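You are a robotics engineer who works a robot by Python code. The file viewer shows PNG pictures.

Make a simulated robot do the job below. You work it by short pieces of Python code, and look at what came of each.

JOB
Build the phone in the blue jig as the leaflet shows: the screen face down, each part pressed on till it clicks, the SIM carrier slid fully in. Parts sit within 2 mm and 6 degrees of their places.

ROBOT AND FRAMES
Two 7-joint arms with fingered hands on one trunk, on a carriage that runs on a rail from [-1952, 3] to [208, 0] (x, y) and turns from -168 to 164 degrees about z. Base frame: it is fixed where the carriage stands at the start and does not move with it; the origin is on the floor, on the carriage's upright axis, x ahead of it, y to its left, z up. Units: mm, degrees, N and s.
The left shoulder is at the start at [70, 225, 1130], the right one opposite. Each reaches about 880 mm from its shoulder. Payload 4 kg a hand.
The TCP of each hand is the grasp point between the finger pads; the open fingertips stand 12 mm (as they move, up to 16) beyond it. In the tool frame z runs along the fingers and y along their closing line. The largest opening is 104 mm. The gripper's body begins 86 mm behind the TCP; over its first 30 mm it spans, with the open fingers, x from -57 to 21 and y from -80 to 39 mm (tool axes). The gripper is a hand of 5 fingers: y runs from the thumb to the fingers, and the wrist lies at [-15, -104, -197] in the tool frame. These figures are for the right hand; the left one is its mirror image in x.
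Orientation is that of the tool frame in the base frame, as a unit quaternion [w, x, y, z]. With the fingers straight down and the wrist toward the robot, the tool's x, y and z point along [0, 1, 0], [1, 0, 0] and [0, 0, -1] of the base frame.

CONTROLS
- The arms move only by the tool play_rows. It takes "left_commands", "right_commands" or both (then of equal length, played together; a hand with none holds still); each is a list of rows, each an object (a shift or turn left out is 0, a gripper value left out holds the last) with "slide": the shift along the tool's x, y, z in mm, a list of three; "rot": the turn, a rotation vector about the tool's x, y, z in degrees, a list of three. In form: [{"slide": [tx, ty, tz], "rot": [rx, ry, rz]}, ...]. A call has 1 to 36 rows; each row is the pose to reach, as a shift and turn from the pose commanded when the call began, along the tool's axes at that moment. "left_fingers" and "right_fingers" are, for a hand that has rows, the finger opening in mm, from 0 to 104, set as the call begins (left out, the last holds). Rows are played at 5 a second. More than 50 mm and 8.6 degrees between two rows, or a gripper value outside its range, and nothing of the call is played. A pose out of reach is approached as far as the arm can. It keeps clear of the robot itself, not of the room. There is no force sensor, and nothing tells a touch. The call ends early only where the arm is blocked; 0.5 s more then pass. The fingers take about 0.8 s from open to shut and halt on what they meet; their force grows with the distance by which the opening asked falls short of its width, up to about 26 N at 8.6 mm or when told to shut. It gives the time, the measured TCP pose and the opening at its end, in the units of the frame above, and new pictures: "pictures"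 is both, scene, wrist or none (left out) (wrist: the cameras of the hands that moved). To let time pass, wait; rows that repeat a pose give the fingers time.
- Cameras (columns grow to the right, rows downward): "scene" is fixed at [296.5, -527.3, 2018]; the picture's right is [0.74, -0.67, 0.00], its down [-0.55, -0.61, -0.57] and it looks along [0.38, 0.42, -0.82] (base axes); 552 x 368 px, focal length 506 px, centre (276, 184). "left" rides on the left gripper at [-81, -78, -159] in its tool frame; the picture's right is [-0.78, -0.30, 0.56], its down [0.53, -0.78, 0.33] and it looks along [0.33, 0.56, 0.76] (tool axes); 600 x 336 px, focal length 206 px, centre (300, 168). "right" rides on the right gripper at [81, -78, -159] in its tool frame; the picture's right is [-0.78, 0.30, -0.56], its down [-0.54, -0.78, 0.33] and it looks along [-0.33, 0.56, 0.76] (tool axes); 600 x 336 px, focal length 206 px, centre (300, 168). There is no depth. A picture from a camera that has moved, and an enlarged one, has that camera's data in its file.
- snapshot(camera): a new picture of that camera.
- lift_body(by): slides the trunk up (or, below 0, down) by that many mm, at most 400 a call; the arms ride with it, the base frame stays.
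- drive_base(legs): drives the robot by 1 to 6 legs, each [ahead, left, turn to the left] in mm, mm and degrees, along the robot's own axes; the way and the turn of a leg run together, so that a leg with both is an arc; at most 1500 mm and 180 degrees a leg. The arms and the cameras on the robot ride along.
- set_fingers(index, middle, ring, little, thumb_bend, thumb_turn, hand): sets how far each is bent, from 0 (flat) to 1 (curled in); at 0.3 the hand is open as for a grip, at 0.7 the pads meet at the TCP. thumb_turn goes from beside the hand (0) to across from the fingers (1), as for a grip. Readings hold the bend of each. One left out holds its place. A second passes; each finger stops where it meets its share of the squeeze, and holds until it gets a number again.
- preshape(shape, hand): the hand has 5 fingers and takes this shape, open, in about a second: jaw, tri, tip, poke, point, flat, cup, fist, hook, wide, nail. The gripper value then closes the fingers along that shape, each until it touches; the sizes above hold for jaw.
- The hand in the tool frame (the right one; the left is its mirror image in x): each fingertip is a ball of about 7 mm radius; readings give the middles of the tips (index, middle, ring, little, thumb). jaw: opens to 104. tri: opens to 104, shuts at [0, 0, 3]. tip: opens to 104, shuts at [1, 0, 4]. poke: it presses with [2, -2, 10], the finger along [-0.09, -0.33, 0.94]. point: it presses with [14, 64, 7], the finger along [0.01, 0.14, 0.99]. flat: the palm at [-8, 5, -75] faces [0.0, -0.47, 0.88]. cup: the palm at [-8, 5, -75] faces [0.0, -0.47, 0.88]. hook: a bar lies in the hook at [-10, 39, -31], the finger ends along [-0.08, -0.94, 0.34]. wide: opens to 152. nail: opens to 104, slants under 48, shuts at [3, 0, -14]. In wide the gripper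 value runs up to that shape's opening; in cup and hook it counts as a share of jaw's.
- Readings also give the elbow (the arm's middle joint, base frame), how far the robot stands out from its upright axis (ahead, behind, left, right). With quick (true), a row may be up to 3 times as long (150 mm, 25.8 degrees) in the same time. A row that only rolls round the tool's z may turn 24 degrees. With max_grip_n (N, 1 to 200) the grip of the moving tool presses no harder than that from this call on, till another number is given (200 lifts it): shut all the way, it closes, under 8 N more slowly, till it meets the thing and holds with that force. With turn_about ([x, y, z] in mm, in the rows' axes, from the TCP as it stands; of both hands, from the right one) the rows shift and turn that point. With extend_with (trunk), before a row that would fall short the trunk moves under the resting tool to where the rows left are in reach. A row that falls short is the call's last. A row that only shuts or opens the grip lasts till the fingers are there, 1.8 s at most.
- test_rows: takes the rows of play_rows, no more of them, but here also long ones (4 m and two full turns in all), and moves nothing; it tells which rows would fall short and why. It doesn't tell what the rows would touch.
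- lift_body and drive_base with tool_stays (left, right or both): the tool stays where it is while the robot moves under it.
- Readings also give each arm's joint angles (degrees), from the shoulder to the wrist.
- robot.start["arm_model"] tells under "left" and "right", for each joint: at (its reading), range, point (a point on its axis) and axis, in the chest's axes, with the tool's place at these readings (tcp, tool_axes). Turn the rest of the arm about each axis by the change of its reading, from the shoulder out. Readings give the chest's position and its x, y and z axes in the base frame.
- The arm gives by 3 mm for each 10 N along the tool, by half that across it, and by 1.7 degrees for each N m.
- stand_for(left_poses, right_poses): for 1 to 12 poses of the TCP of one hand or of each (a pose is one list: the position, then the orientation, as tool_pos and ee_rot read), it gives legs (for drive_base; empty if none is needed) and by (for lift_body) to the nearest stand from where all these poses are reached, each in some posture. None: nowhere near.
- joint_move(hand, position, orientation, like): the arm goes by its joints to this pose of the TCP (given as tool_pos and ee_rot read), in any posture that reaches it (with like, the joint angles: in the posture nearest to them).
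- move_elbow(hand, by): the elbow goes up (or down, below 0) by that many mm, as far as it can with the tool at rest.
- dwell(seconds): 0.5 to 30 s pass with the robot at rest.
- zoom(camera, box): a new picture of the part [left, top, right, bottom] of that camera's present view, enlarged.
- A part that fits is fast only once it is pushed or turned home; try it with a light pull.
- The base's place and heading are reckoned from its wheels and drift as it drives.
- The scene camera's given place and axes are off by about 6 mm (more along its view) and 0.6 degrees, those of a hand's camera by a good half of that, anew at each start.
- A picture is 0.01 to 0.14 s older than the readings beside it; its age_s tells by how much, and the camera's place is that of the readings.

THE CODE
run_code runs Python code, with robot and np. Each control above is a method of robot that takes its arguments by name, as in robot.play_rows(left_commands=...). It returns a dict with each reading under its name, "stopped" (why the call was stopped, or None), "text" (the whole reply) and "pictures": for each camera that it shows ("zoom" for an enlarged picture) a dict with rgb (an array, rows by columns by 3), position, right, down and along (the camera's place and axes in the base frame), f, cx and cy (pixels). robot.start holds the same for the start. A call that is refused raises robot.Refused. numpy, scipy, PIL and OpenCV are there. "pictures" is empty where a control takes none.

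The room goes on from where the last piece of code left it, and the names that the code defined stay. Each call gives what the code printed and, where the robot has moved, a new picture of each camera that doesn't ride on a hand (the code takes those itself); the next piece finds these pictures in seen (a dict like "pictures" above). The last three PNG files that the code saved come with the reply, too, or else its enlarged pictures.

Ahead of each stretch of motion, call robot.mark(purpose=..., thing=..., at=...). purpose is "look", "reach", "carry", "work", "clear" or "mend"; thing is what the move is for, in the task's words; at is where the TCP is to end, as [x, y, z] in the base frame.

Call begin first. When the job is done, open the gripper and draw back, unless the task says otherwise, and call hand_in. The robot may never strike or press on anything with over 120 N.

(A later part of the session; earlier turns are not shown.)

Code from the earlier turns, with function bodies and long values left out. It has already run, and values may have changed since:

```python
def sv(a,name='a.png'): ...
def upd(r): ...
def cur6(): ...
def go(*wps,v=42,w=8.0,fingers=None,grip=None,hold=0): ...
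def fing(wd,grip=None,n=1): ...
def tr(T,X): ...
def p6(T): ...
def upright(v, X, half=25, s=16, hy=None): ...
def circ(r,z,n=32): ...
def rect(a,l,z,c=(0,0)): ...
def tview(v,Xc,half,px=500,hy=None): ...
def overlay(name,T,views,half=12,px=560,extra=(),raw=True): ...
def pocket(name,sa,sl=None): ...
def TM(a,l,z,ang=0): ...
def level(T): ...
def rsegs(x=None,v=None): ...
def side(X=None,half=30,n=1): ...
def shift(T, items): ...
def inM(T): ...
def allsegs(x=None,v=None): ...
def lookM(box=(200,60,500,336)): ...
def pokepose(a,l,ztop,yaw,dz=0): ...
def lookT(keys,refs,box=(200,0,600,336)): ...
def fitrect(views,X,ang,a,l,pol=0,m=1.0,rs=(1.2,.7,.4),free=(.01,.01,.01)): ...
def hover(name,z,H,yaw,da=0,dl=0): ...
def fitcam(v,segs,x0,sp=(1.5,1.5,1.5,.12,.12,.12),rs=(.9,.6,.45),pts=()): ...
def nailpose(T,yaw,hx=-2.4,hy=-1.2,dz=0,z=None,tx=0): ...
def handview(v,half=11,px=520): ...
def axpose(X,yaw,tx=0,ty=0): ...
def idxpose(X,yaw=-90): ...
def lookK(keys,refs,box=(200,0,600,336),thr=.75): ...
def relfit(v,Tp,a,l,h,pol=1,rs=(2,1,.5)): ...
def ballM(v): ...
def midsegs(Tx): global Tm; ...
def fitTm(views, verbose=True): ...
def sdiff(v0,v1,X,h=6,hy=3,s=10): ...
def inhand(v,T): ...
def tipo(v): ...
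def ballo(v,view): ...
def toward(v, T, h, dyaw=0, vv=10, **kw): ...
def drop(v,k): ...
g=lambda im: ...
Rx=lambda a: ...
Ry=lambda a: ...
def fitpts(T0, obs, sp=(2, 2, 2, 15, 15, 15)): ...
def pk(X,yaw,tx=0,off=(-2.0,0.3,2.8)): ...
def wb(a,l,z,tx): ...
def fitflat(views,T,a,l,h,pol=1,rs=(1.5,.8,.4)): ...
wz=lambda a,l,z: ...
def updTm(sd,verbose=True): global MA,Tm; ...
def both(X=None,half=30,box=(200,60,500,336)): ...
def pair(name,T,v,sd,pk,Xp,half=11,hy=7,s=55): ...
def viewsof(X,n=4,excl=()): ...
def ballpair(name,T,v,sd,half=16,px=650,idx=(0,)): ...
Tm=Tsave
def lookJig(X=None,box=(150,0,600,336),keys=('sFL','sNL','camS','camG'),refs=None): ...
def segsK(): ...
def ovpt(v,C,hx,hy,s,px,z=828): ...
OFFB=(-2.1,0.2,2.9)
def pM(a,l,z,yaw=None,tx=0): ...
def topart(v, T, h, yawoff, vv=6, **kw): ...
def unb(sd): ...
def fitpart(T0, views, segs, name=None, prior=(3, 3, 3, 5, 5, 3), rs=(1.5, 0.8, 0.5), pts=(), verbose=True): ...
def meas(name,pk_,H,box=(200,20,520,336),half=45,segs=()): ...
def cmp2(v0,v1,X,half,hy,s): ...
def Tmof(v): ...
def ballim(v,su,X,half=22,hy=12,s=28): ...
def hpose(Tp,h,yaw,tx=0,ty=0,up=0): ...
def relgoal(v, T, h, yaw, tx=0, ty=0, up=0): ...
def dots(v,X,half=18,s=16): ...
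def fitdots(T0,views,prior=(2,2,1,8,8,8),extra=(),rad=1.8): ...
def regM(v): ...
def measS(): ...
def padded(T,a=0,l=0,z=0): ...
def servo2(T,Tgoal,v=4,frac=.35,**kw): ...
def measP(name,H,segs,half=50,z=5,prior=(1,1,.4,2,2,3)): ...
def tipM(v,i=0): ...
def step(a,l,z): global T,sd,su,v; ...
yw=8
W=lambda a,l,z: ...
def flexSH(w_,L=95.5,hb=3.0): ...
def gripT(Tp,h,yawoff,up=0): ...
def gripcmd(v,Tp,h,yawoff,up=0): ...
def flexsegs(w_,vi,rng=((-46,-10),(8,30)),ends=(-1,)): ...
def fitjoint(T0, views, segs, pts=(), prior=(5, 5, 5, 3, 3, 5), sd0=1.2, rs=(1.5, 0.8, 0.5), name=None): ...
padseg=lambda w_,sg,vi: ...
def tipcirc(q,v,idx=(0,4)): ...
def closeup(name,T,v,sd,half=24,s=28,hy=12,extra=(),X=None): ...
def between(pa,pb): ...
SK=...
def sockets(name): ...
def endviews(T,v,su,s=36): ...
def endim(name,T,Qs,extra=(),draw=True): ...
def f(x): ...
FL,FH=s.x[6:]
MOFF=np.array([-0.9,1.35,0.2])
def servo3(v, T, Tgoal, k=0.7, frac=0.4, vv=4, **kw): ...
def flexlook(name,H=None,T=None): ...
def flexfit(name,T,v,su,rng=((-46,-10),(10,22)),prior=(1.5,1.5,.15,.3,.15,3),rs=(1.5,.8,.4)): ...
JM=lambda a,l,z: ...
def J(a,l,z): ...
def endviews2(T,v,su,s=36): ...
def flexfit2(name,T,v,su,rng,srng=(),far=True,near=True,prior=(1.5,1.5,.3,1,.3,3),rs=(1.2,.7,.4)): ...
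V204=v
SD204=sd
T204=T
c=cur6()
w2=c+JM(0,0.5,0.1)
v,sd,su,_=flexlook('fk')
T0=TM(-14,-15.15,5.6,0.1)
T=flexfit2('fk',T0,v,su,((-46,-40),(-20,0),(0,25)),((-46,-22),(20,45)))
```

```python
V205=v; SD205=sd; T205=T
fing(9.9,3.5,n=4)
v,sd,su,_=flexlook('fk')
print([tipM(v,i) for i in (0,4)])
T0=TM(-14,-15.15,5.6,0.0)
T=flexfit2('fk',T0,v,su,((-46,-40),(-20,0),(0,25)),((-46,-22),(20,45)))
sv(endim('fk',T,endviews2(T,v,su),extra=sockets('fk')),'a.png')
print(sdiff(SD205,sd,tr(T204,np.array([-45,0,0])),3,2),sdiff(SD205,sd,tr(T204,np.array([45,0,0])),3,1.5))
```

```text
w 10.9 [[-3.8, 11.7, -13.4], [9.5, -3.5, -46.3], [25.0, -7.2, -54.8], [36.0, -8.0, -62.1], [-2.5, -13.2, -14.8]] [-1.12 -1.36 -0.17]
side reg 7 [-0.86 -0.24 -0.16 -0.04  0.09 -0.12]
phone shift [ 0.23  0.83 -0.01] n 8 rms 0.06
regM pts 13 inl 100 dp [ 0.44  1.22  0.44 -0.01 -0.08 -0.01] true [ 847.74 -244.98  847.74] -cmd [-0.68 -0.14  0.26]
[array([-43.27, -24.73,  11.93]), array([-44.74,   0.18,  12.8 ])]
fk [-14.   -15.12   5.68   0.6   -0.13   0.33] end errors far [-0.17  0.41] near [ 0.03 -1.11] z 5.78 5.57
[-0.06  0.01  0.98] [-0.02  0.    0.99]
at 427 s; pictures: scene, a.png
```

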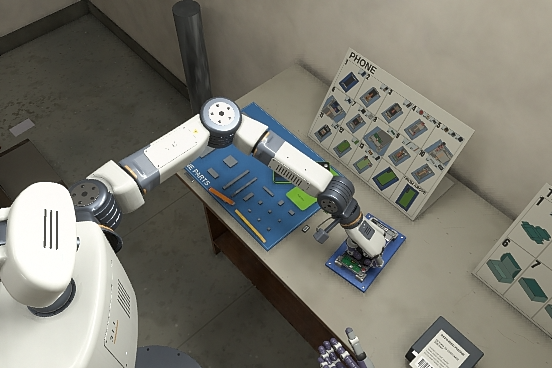

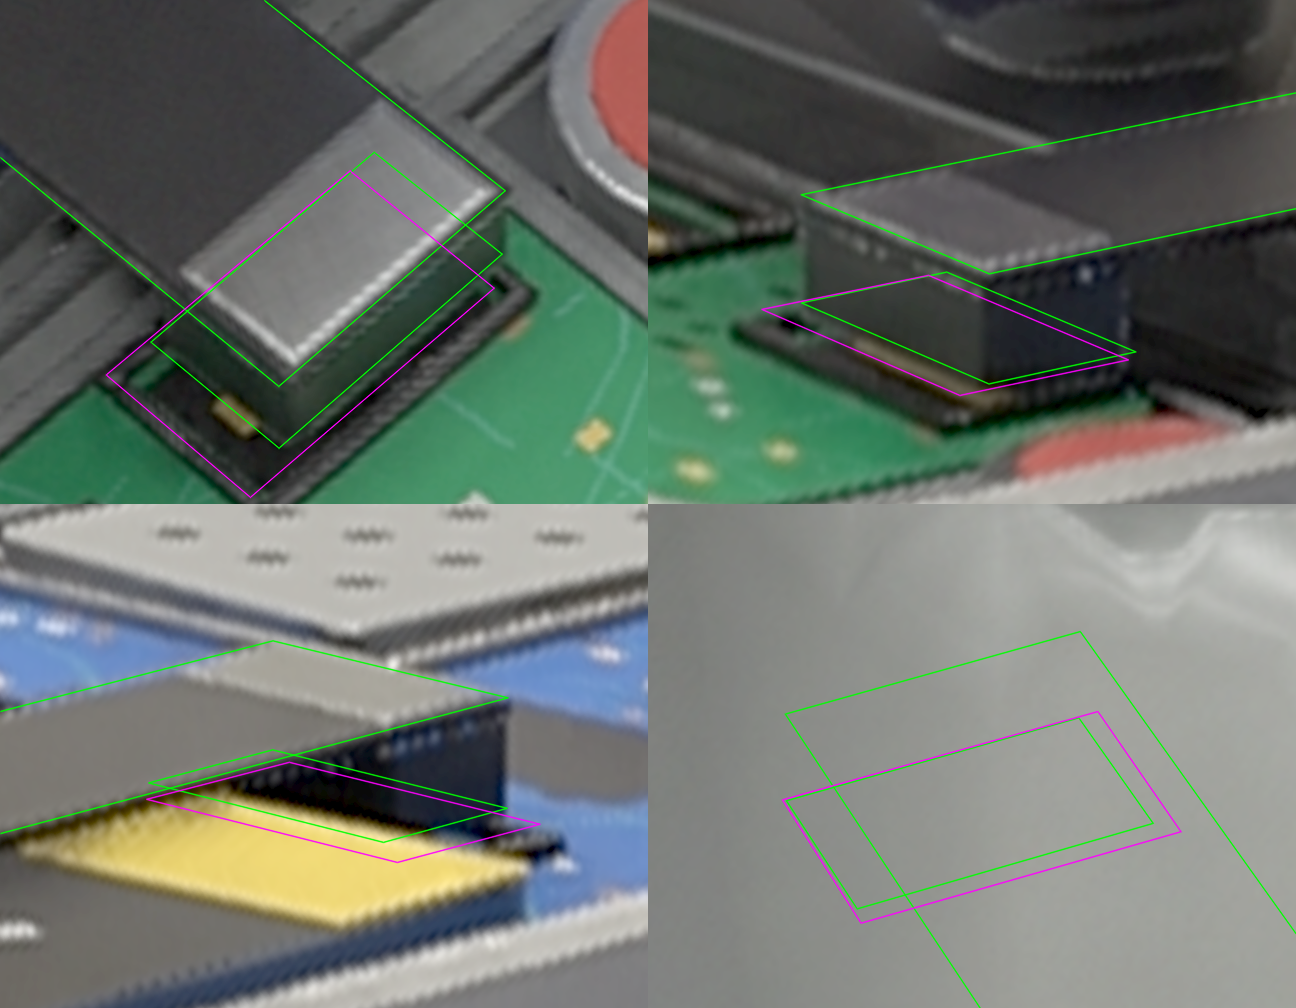

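```python
V206=v; SD206=sd; T206=T
out=[]
for vv,ss in((V204,SD204),(V206,SD206)):
    X=TM(-43,-21,5.5)[:3,3]
    out.append(np.hstack([g(upright(vv,X,9,36,7)['rgb']),g(upright(ss,X,9,36,7)['rgb'])]))
sv(np.vstack(out),'a.png')
```

```text
at 427 s; pictures: a.png
```

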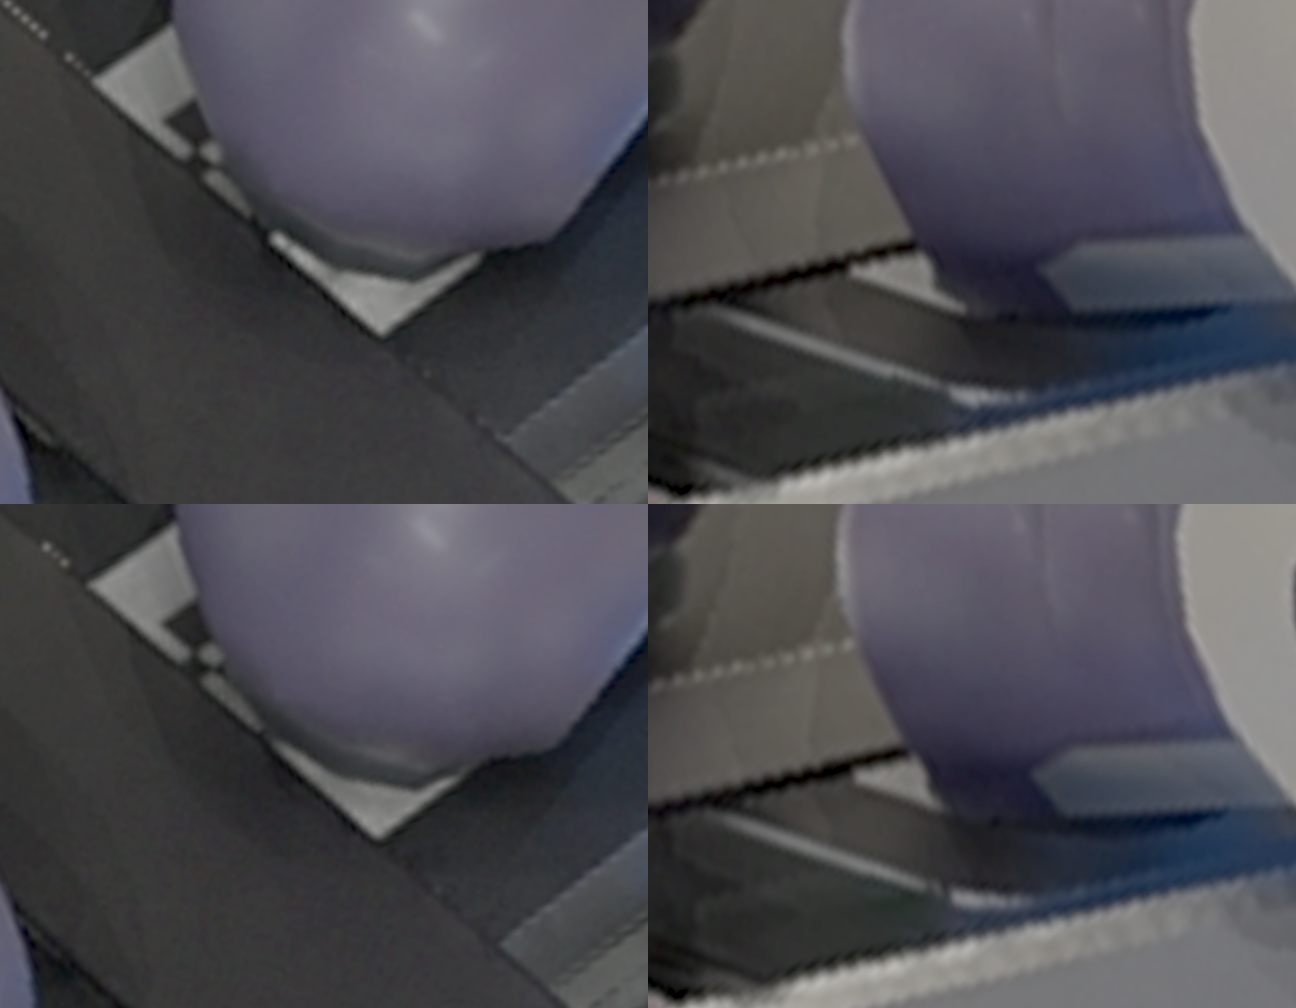

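```python
c=cur6(); w2=c+JM(0,0.8,0.0)
go(list(w2),v=0.45,hold=1)
v,sd,su,_=flexlook('fk')
print([tipM(v,i) for i in (0,4)])
T0=TM(-14,-15.15,5.6,0.0)
T=flexfit2('fk',T0,v,su,((-46,-40),(-20,0),(0,25)),((-46,-22),(20,45)))
sv(endim('fk',T,endviews2(T,v,su),extra=sockets('fk')),'a.png')
print(sdiff(SD205,sd,tr(T204,np.array([-45,0,0])),3,2),sdiff(SD205,sd,tr(T204,np.array([45,0,0])),3,1.5))
```

```text
t 428.4 at [ 847.4 -243.6  847.9] err [-0.9   0.45  0.43] rot err [ 0.04  0.3  -0.21] w 10.1
side reg 7 [-0.84 -0.09 -0.1  -0.05  0.09 -0.13]
phone shift [ 0.19  0.8  -0.  ] n 8 rms 0.04
regM pts 15 inl 116 dp [ 0.19  0.22  0.19 -0.09 -0.06 -0.02] true [ 847.59 -243.38  848.09] -cmd [-0.71  0.67  0.61]
[array([-43.15, -23.1 ,  12.27]), array([-44.61,   1.81,  13.16])]
fk [-14.5  -15.07   5.69  -0.39   1.17   0.44] end errors far [-0.68 -0.31] near [-0.46 -0.28] z 4.76 6.61
None None
at 428 s; pictures: scene, a.png
```

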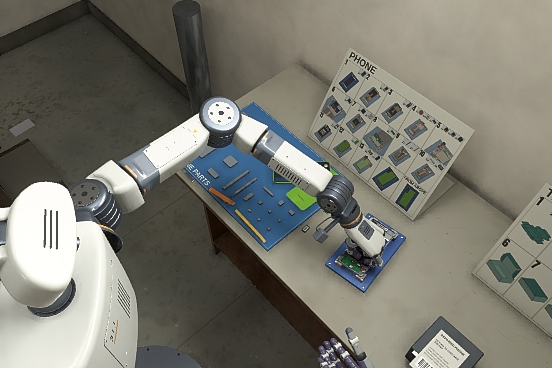

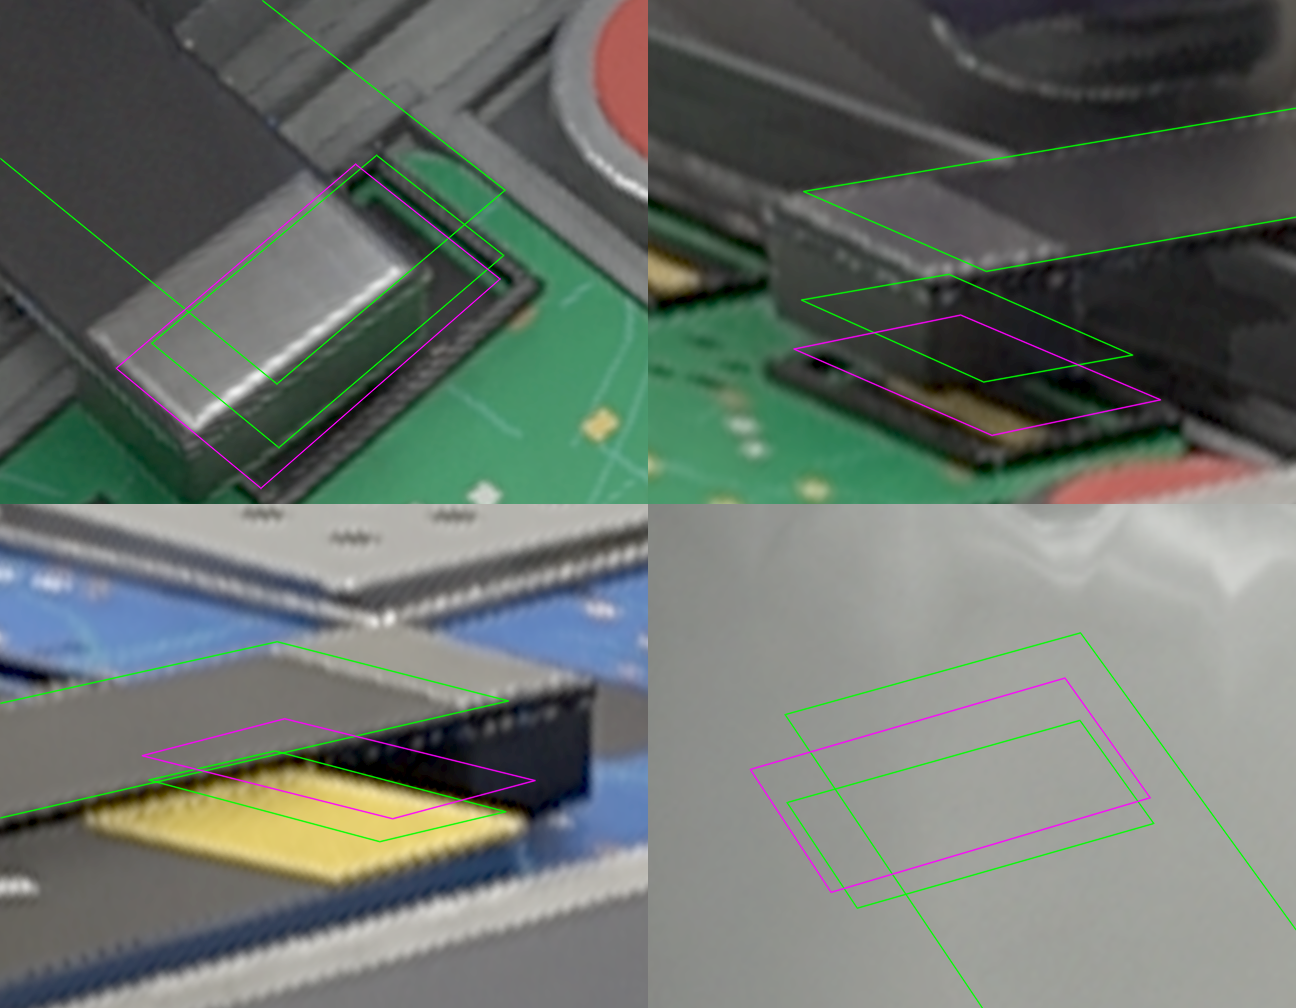

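```python
T=flexfit2('fk',TM(-14,-15.1,5.6,-4.1),v,su,((-46,-40),(-20,0),(0,25)),((-46,-22),(20,45)))
V207=v; SD207=sd; T207=T
c=cur6(); w1=c+JM(-6,-1.8,0.3); w2=c+JM(-14,-2.8,-0.3); w3=c+JM(-14.3,-4.5,-0.9); w4=c+JM(-14.3,-6.8,-0.9)
robot.mark(purpose='mend',thing='black flex cable',at=list(w4[:3]))
go(list(w1),list(w2),v=6); go(list(w3),list(w4),v=1.2,hold=1)
v,sd,su,_=flexlook('fk')
print([tipM(v,i) for i in (0,4)])
T0=TM(-14,-15.1,5.6,-1.5)
T=flexfit('fk',T0,v,su,rng=((-32,-15),(-15,15)),prior=(.3,.3,.1,.3,.1,3),rs=(2,1,.5))
sv(endim('fk',T,endviews2(T,v,su),extra=sockets('fk')),'a.png')
sv(closeup('fk',T,v,su,X=tr(T,np.array([-42,0,2.]))),'b.png')
```

```text
fk [-14.02 -15.1    5.71  -4.16  -0.13   0.64] end errors far [-0.31 -3.31] near [0.13 2.65] z 5.81 5.61
t 429.5 at [ 834.7 -247.6  846.8] err [-0.16  1.28 -0.4 ] rot err [-0.08  0.29 -0.21] w 11.1
t 430.8 at [ 835.7 -253.4  847.9] err [ 0.55 -0.52  1.29] rot err [ 0.04  0.3  -0.21] w 10.7
side reg 7 [-0.64 -0.14 -0.11 -0.07  0.1  -0.1 ]
phone shift [0.09 0.66 0.05] n 8 rms 0.05
regM pts 14 inl 117 dp [-0.51  1.46 -0.67 -0.05 -0.07 -0.02] true [ 835.19 -251.94  847.23] -cmd [0.04 0.94 0.62]
[array([-56.53, -30.05,  11.98]), array([-58.03,  -4.65,  12.27])]
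fk [-13.96 -15.36   5.61  -0.17   0.    -0.02] end errors far [-0.13 -0.42] near [ 0.07 -0.74] z 5.61 5.62
at 431 s; pictures: scene, a.png, b.png
```

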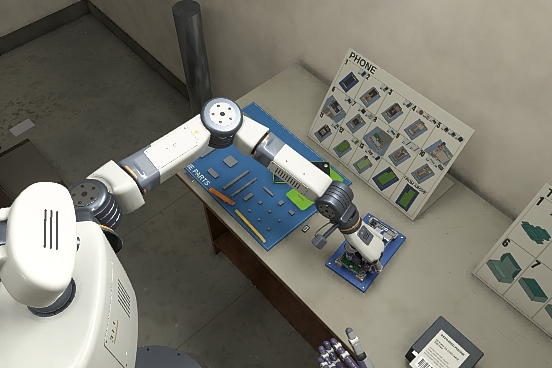

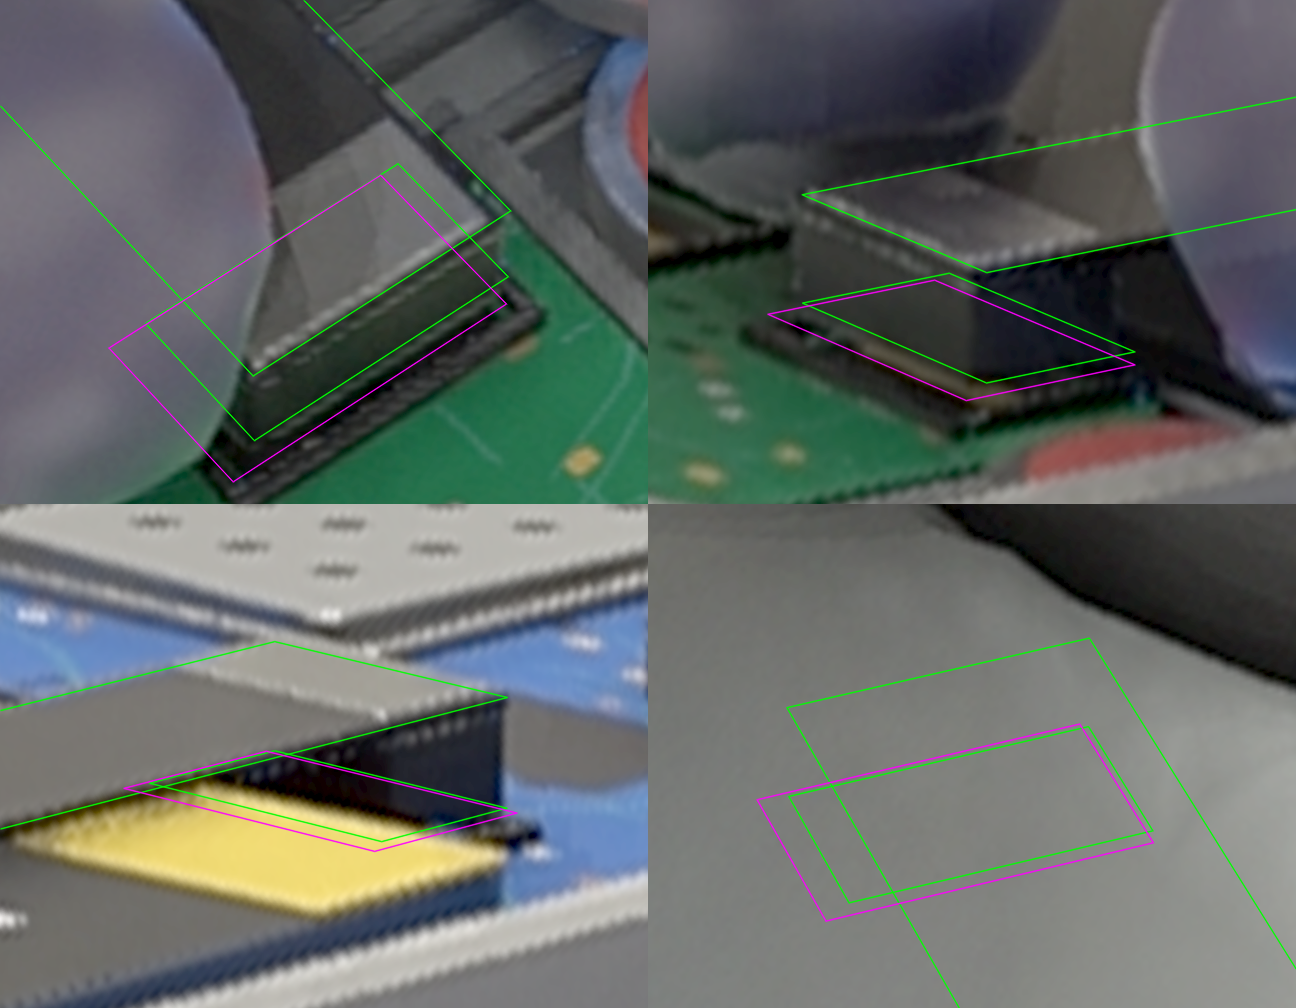

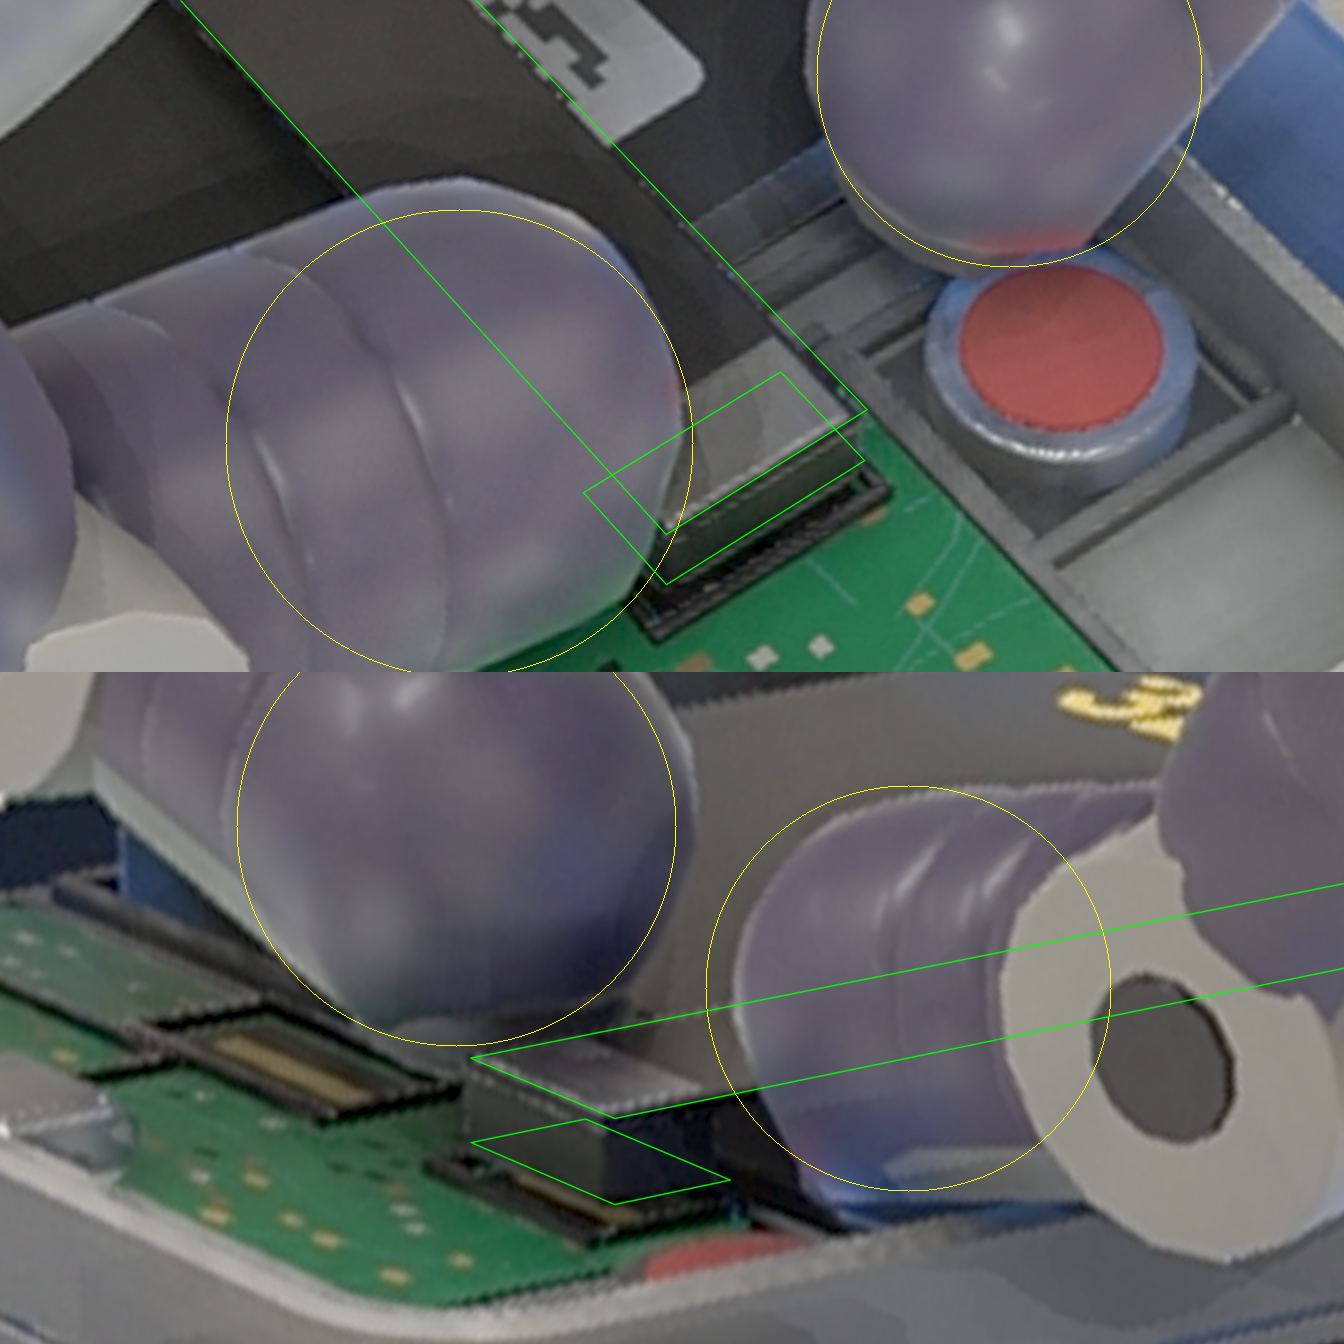

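```python
V208=v; SD208=sd; T208=TM(-14,-15.1,5.65,-0.37)
print(yw,OFFB)
c=cur6(); w1=c+JM(0,2.0,0.4); w2=c+JM(0,3.0,4); 
yw=0
hov=pM(-14-2.5,-15.0,5.65+7+24)
w3=np.r_[(c[:2]*.6+np.array(hov[:2])*.4),c[2]+26,-50,0,0]
robot.mark(purpose='clear',thing='black flex cable',at=list(hov[:3]))
print(hov)
go(list(w1),list(w2),v=2.5); go(list(w3),hov,v=14,w=8)
upd(robot.preshape(shape='poke',hand='left'))
robot.mark(purpose='work',thing='black flex cable',at=pM(-16.5,-15,5.65+7+3)[:3])
p=np.array(pM(-16.5,-15.0,5.65+7+3.0)); p[:3]-=MOFF
go(list(p),v=8,fingers=0,grip=26,hold=1)
v,sd,su,_=flexlook('fk')
print(ballM(v))
T=flexfit2('fk',T208,v,su,((-46,-15),(15,25)),((-46,-15),(20,45)))
sv(endim('fk',T,endviews2(T,v,su),extra=sockets('fk')),'a.png')
sv(closeup('fk',T,v,su),'b.png')
```

```text
8 (-2.1, 0.2, 2.9)
[np.float64(871.8802930329928), np.float64(-241.47712589783995), np.float64(888.9743228563734), 0, 0]
t 432.0 at [ 836.2 -249.9  849.6] err [ 1.48  0.01 -1.01] rot err [ 0.04  0.3  -0.21] w 10.7
t 434.6 at [ 869.5 -243.3  889.1] err [-2.38 -1.82  0.13] rot err [-0.08  0.08  0.08] w 10.7
t 437.4 at [ 872.4 -242.6  868. ] err [-0.34  0.25  0.23] rot err [0. 0. 0.] w 0.2
side reg 7 [-0.77 -0.15 -0.02 -0.09  0.1  -0.11]
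phone shift [0.02 0.69 0.01] n 8 rms 0.04
regM pts 17 inl 157 dp [ 0.69  1.94  1.32  0.02 -0.02  0.  ] true [ 872.43 -243.05  867.54] -cmd [-0.31 -0.2  -0.24]
[-16.86 -17.25  14.71]
fk [-14.01 -15.19   5.77  -0.27  -0.09   1.13] end errors far [-0.18 -0.34] near [ 0.02 -0.49] z 5.84 5.7
at 437 s; pictures: scene, a.png, b.png
```

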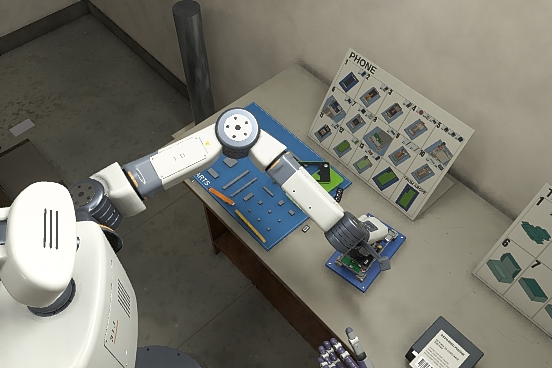

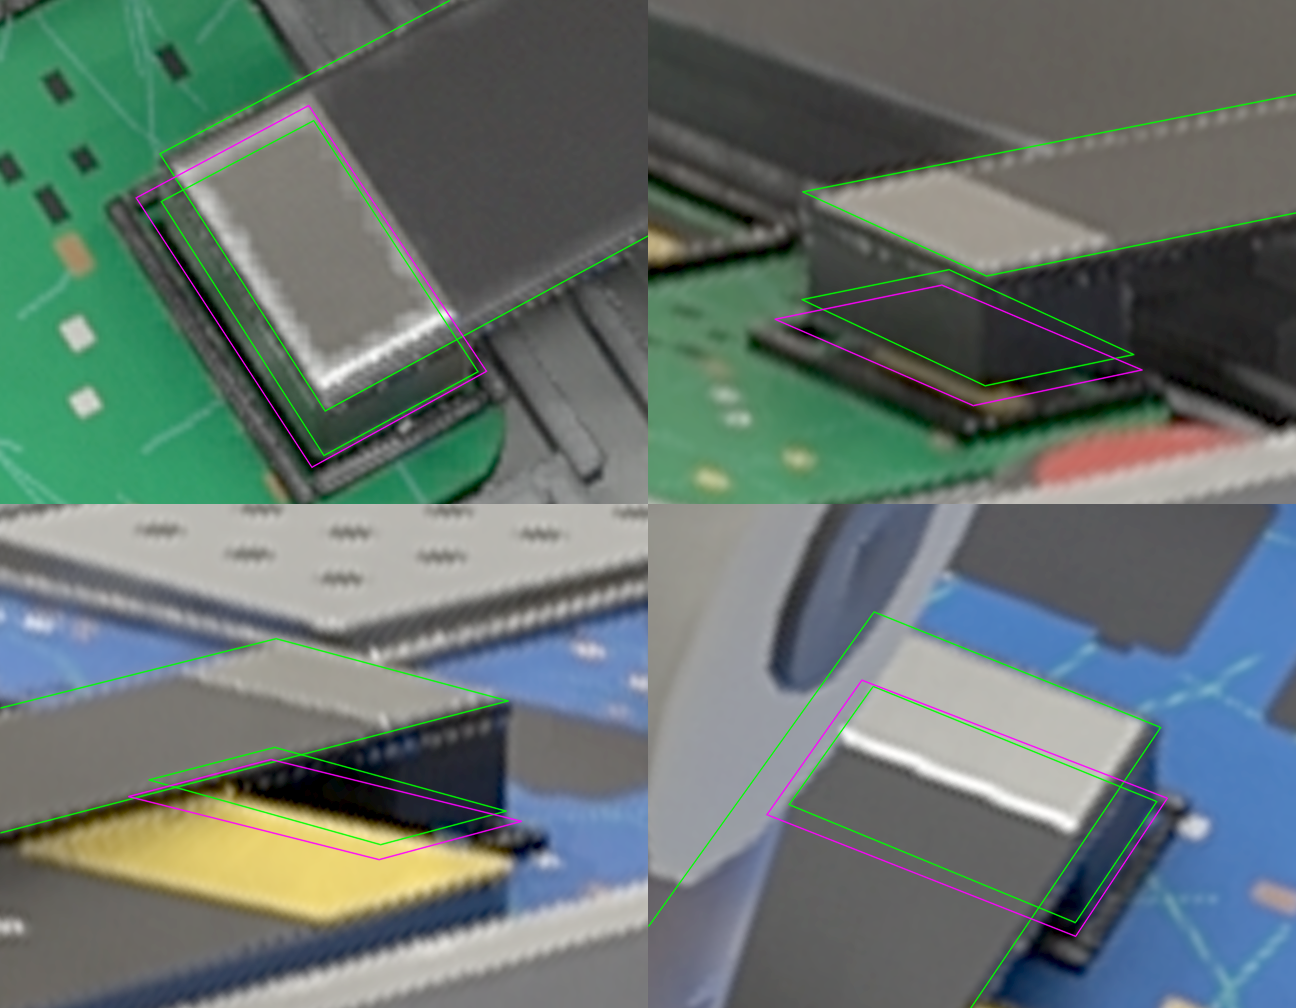

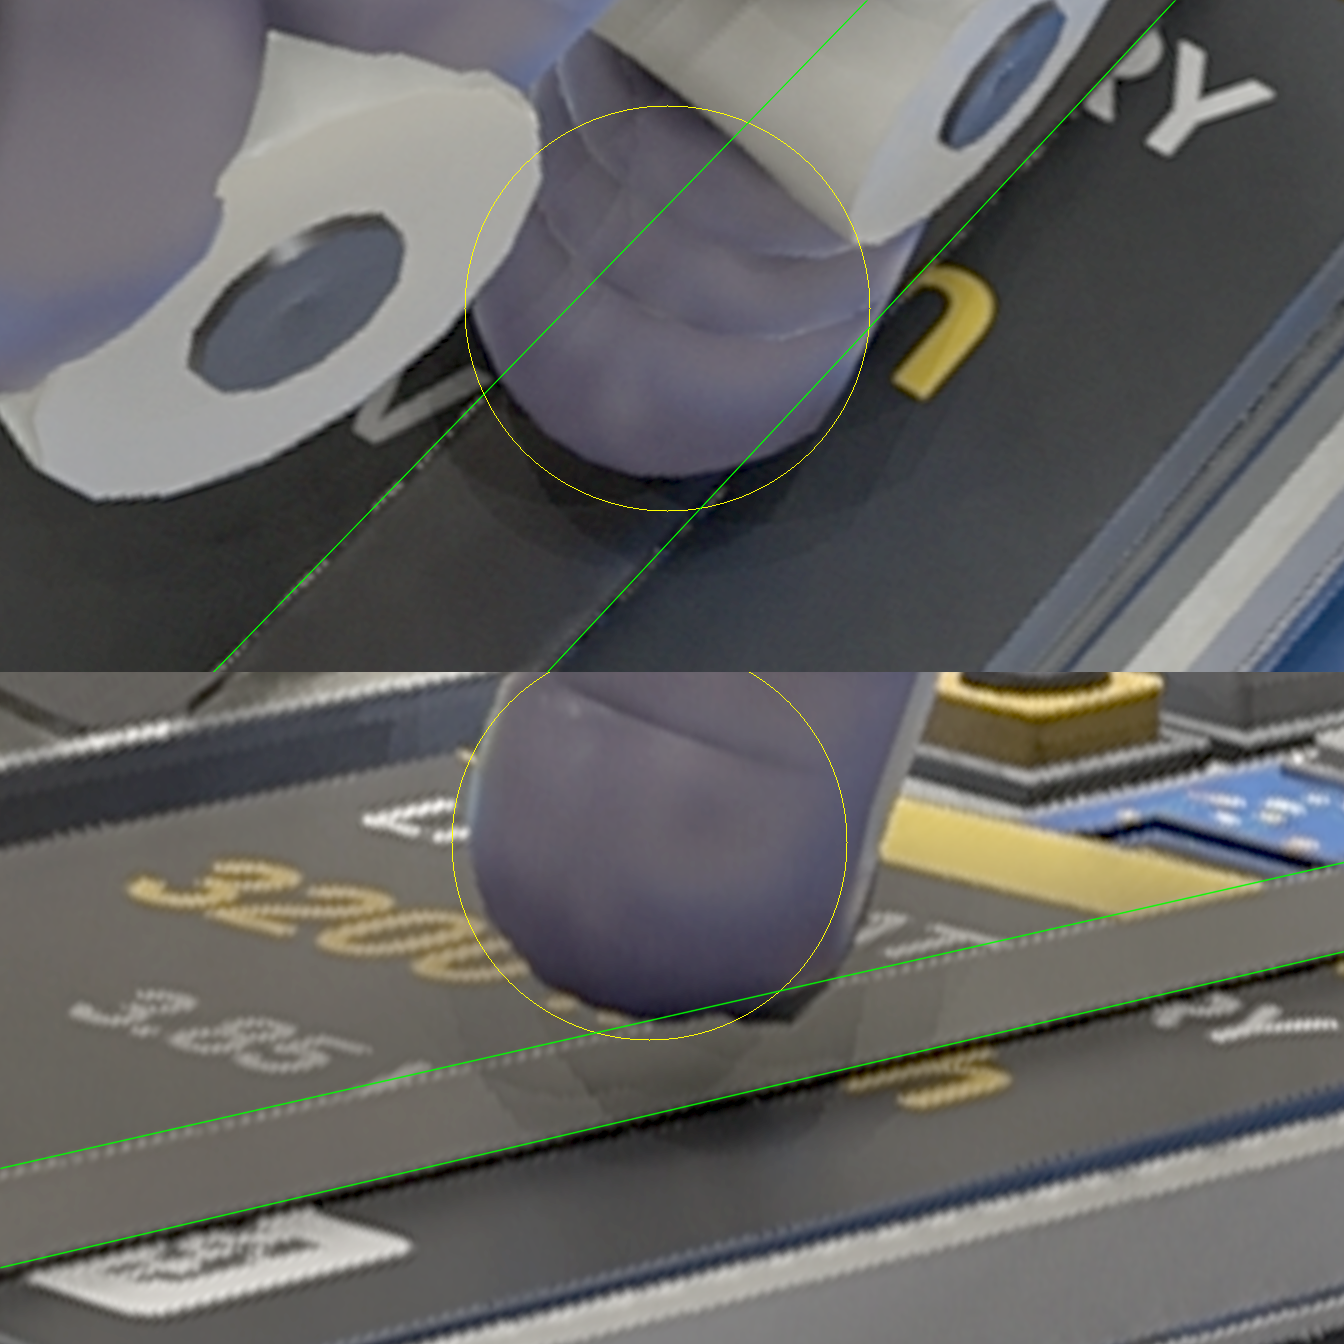

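```python
V209=v; SD209=sd; T209=T
c=cur6(); w1=c+JM(0.2,1.8,-0.6); w2=c+JM(0.2,1.9,-2.5); w3=c+JM(0.2,1.9,-9.5)
go(list(w1),list(w2),v=1.5); go(list(w3),v=2.5,hold=1)
v,sd,su,_=flexlook('fk')
print(ballM(v))
def drops(s0,s1,T,xs=(-45,45),h=3,hy=1.5): return [sdiff(s0,s1,tr(T,np.array([x_,0,0.])),h,hy) for x_ in xs]
print(drops(SD209,sd,T209))
T=flexfit2('fk',T209,v,su,((-46,-15),(15,25)),((-46,-15),(20,45)))
sv(endim('fk',T,endviews2(T,v,su),extra=sockets('fk')),'a.png')
```

```text
t 438.9 at [ 871.5 -241.   866.5] err [-1.15 -0.06  1.23] rot err [0. 0. 0.] w 0.2
t 440.3 at [ 871.7 -241.   866.4] err [-0.94 -0.05  8.13] rot err [-0.57 -0.41  0.16] w 0.2
side reg 7 [-2.11  0.44  0.97 -0.11  0.02 -0.11]
phone shift [ 0.09  0.73 -0.02] n 8 rms 0.05
regM pts 18 inl 154 dp [ 0.68  0.32 -1.27  0.04  0.12 -0.11] true [ 872.38 -240.68  865.13] -cmd [-0.26  0.27  6.86]
[-15.86 -13.98  12.13]
[array([-1.87, -0.15,  0.98]), array([0.69, 0.9 , 0.93])]
fk [-14.37 -14.93   5.45  -2.35   0.06   1.05] end errors far [-0.58 -1.71] near [-0.3   1.41] z 5.4 5.5
at 440 s; pictures: scene, a.png
```

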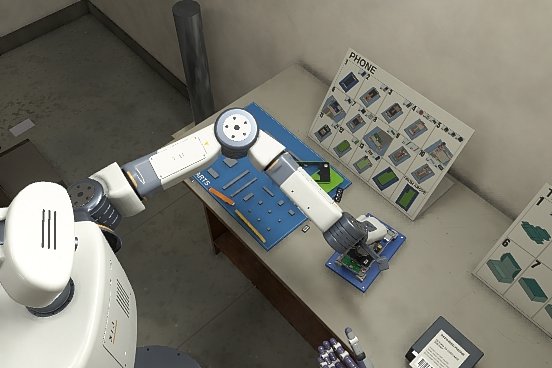

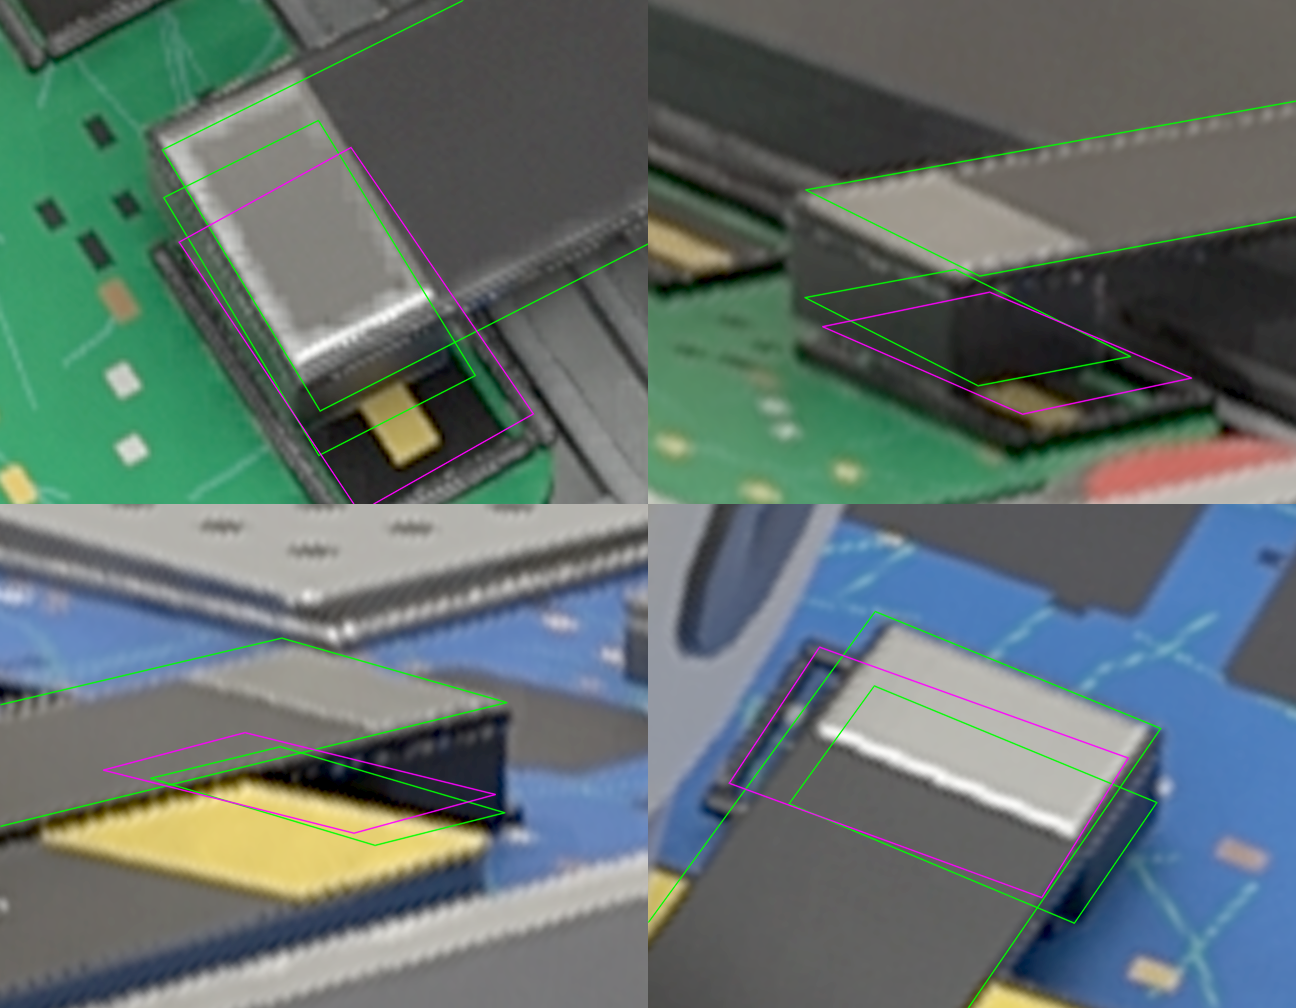

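```python
V210=v; SD210=sd
T210=flexfit2('fk',TM(-14.2,-14.7,5.3,-3.0),v,su,((-46,-15),(15,46)),((-46,-15),(20,45)))
c=cur6(); w3=c+JM(0,0,9.5)
robot.mark(purpose='clear',thing='black flex cable',at=list(w3[:3]))
go(list(w3),v=3,hold=1)
v,sd,su,_=flexlook('fk')
print(ballM(v))
print(drops(SD210,sd,T210))
T=flexfit2('fk',T210,v,su,((-46,-15),(15,46)),((-46,-15),(20,45)))
sv(endim('fk',T,endviews2(T,v,su),extra=sockets('fk')),'a.png')
```

```text
fk [-14.35 -14.46   5.08  -3.05   0.17   1.4 ] end errors far [-0.58 -1.79] near [-0.26  2.43] z 4.94 5.21
t 442.1 at [ 872.3 -240.   867.6] err [-0.36  0.94 -0.17] rot err [-0.16  0.    0.  ] w 0.2
side reg 7 [-0.86 -0.33  0.26 -0.08  0.1  -0.11]
phone shift [0.84 0.72 0.04] n 8 rms 0.05
regM pts 18 inl 159 dp [ 0.13 -0.45 -0.36  0.03  0.08 -0.03] true [ 872.43 -240.45  867.24] -cmd [-0.23  0.49 -0.53]
[-15.19 -14.01  15.03]
[None, array([-1.23, -1.22,  0.97])]
fk [-13.65 -15.14   5.74  -3.54  -1.34   2.76] end errors far [ 0.08 -2.86] near [0.48 2.13] z 6.79 4.68
at 442 s; pictures: scene, a.png
```

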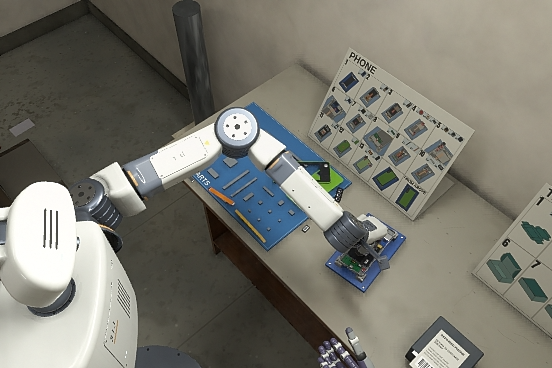

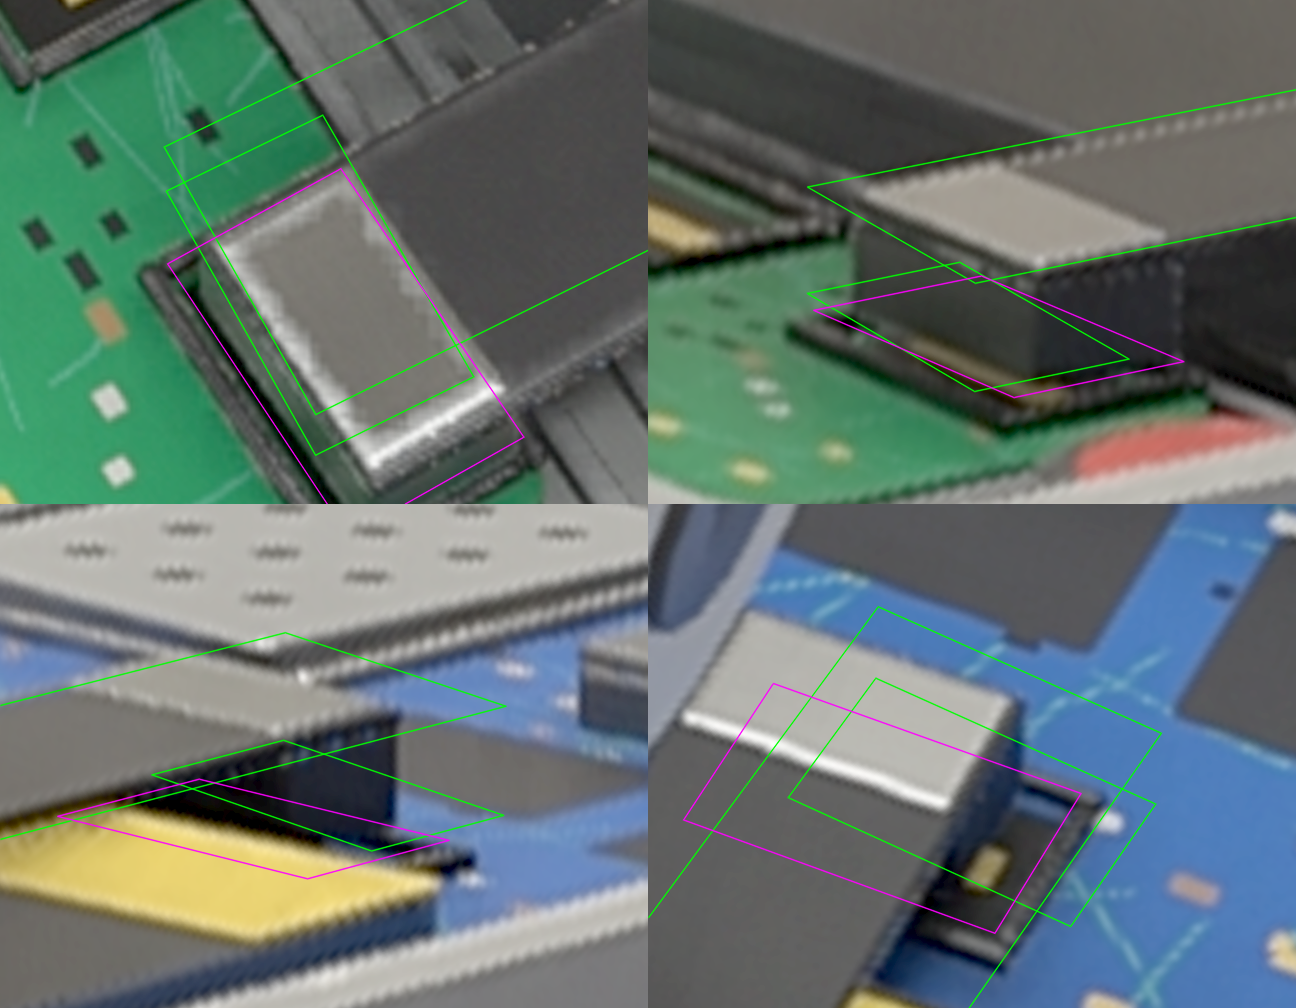

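```python
V211=v; SD211=sd
T=flexfit2('fk',TM(-13.8,-14.0,5.7,0.8),v,su,((-46,-15),(15,46)),((-46,-15),(20,45)))
T=flexfit2('fk',T,v,su,((-46,-15),(15,46)),((-46,-15),(20,45))); T211=T
sv(endim('fk',T,endviews2(T,v,su),extra=sockets('fk')),'a.png')
out=[]
for ss,TT in((SD209,T209),(SD210,T210),(SD211,T211)):
    out.append(np.hstack([g(upright(ss,TM(a_,-19,5)[:3,3],10,36,4)['rgb']) for a_ in(-40,8)]))
sv(np.vstack(out),'b.png')
```

```text
fk [-13.97 -14.6    5.76   0.86  -0.09   1.01] end errors far [-0.15  1.15] near [ 0.06 -0.79] z 5.83 5.68
fk [-13.97 -14.61   5.67   0.86   0.07   1.2 ] end errors far [-0.15  1.13] near [ 0.06 -0.8 ] z 5.61 5.72
at 442 s; pictures: a.png, b.png
```

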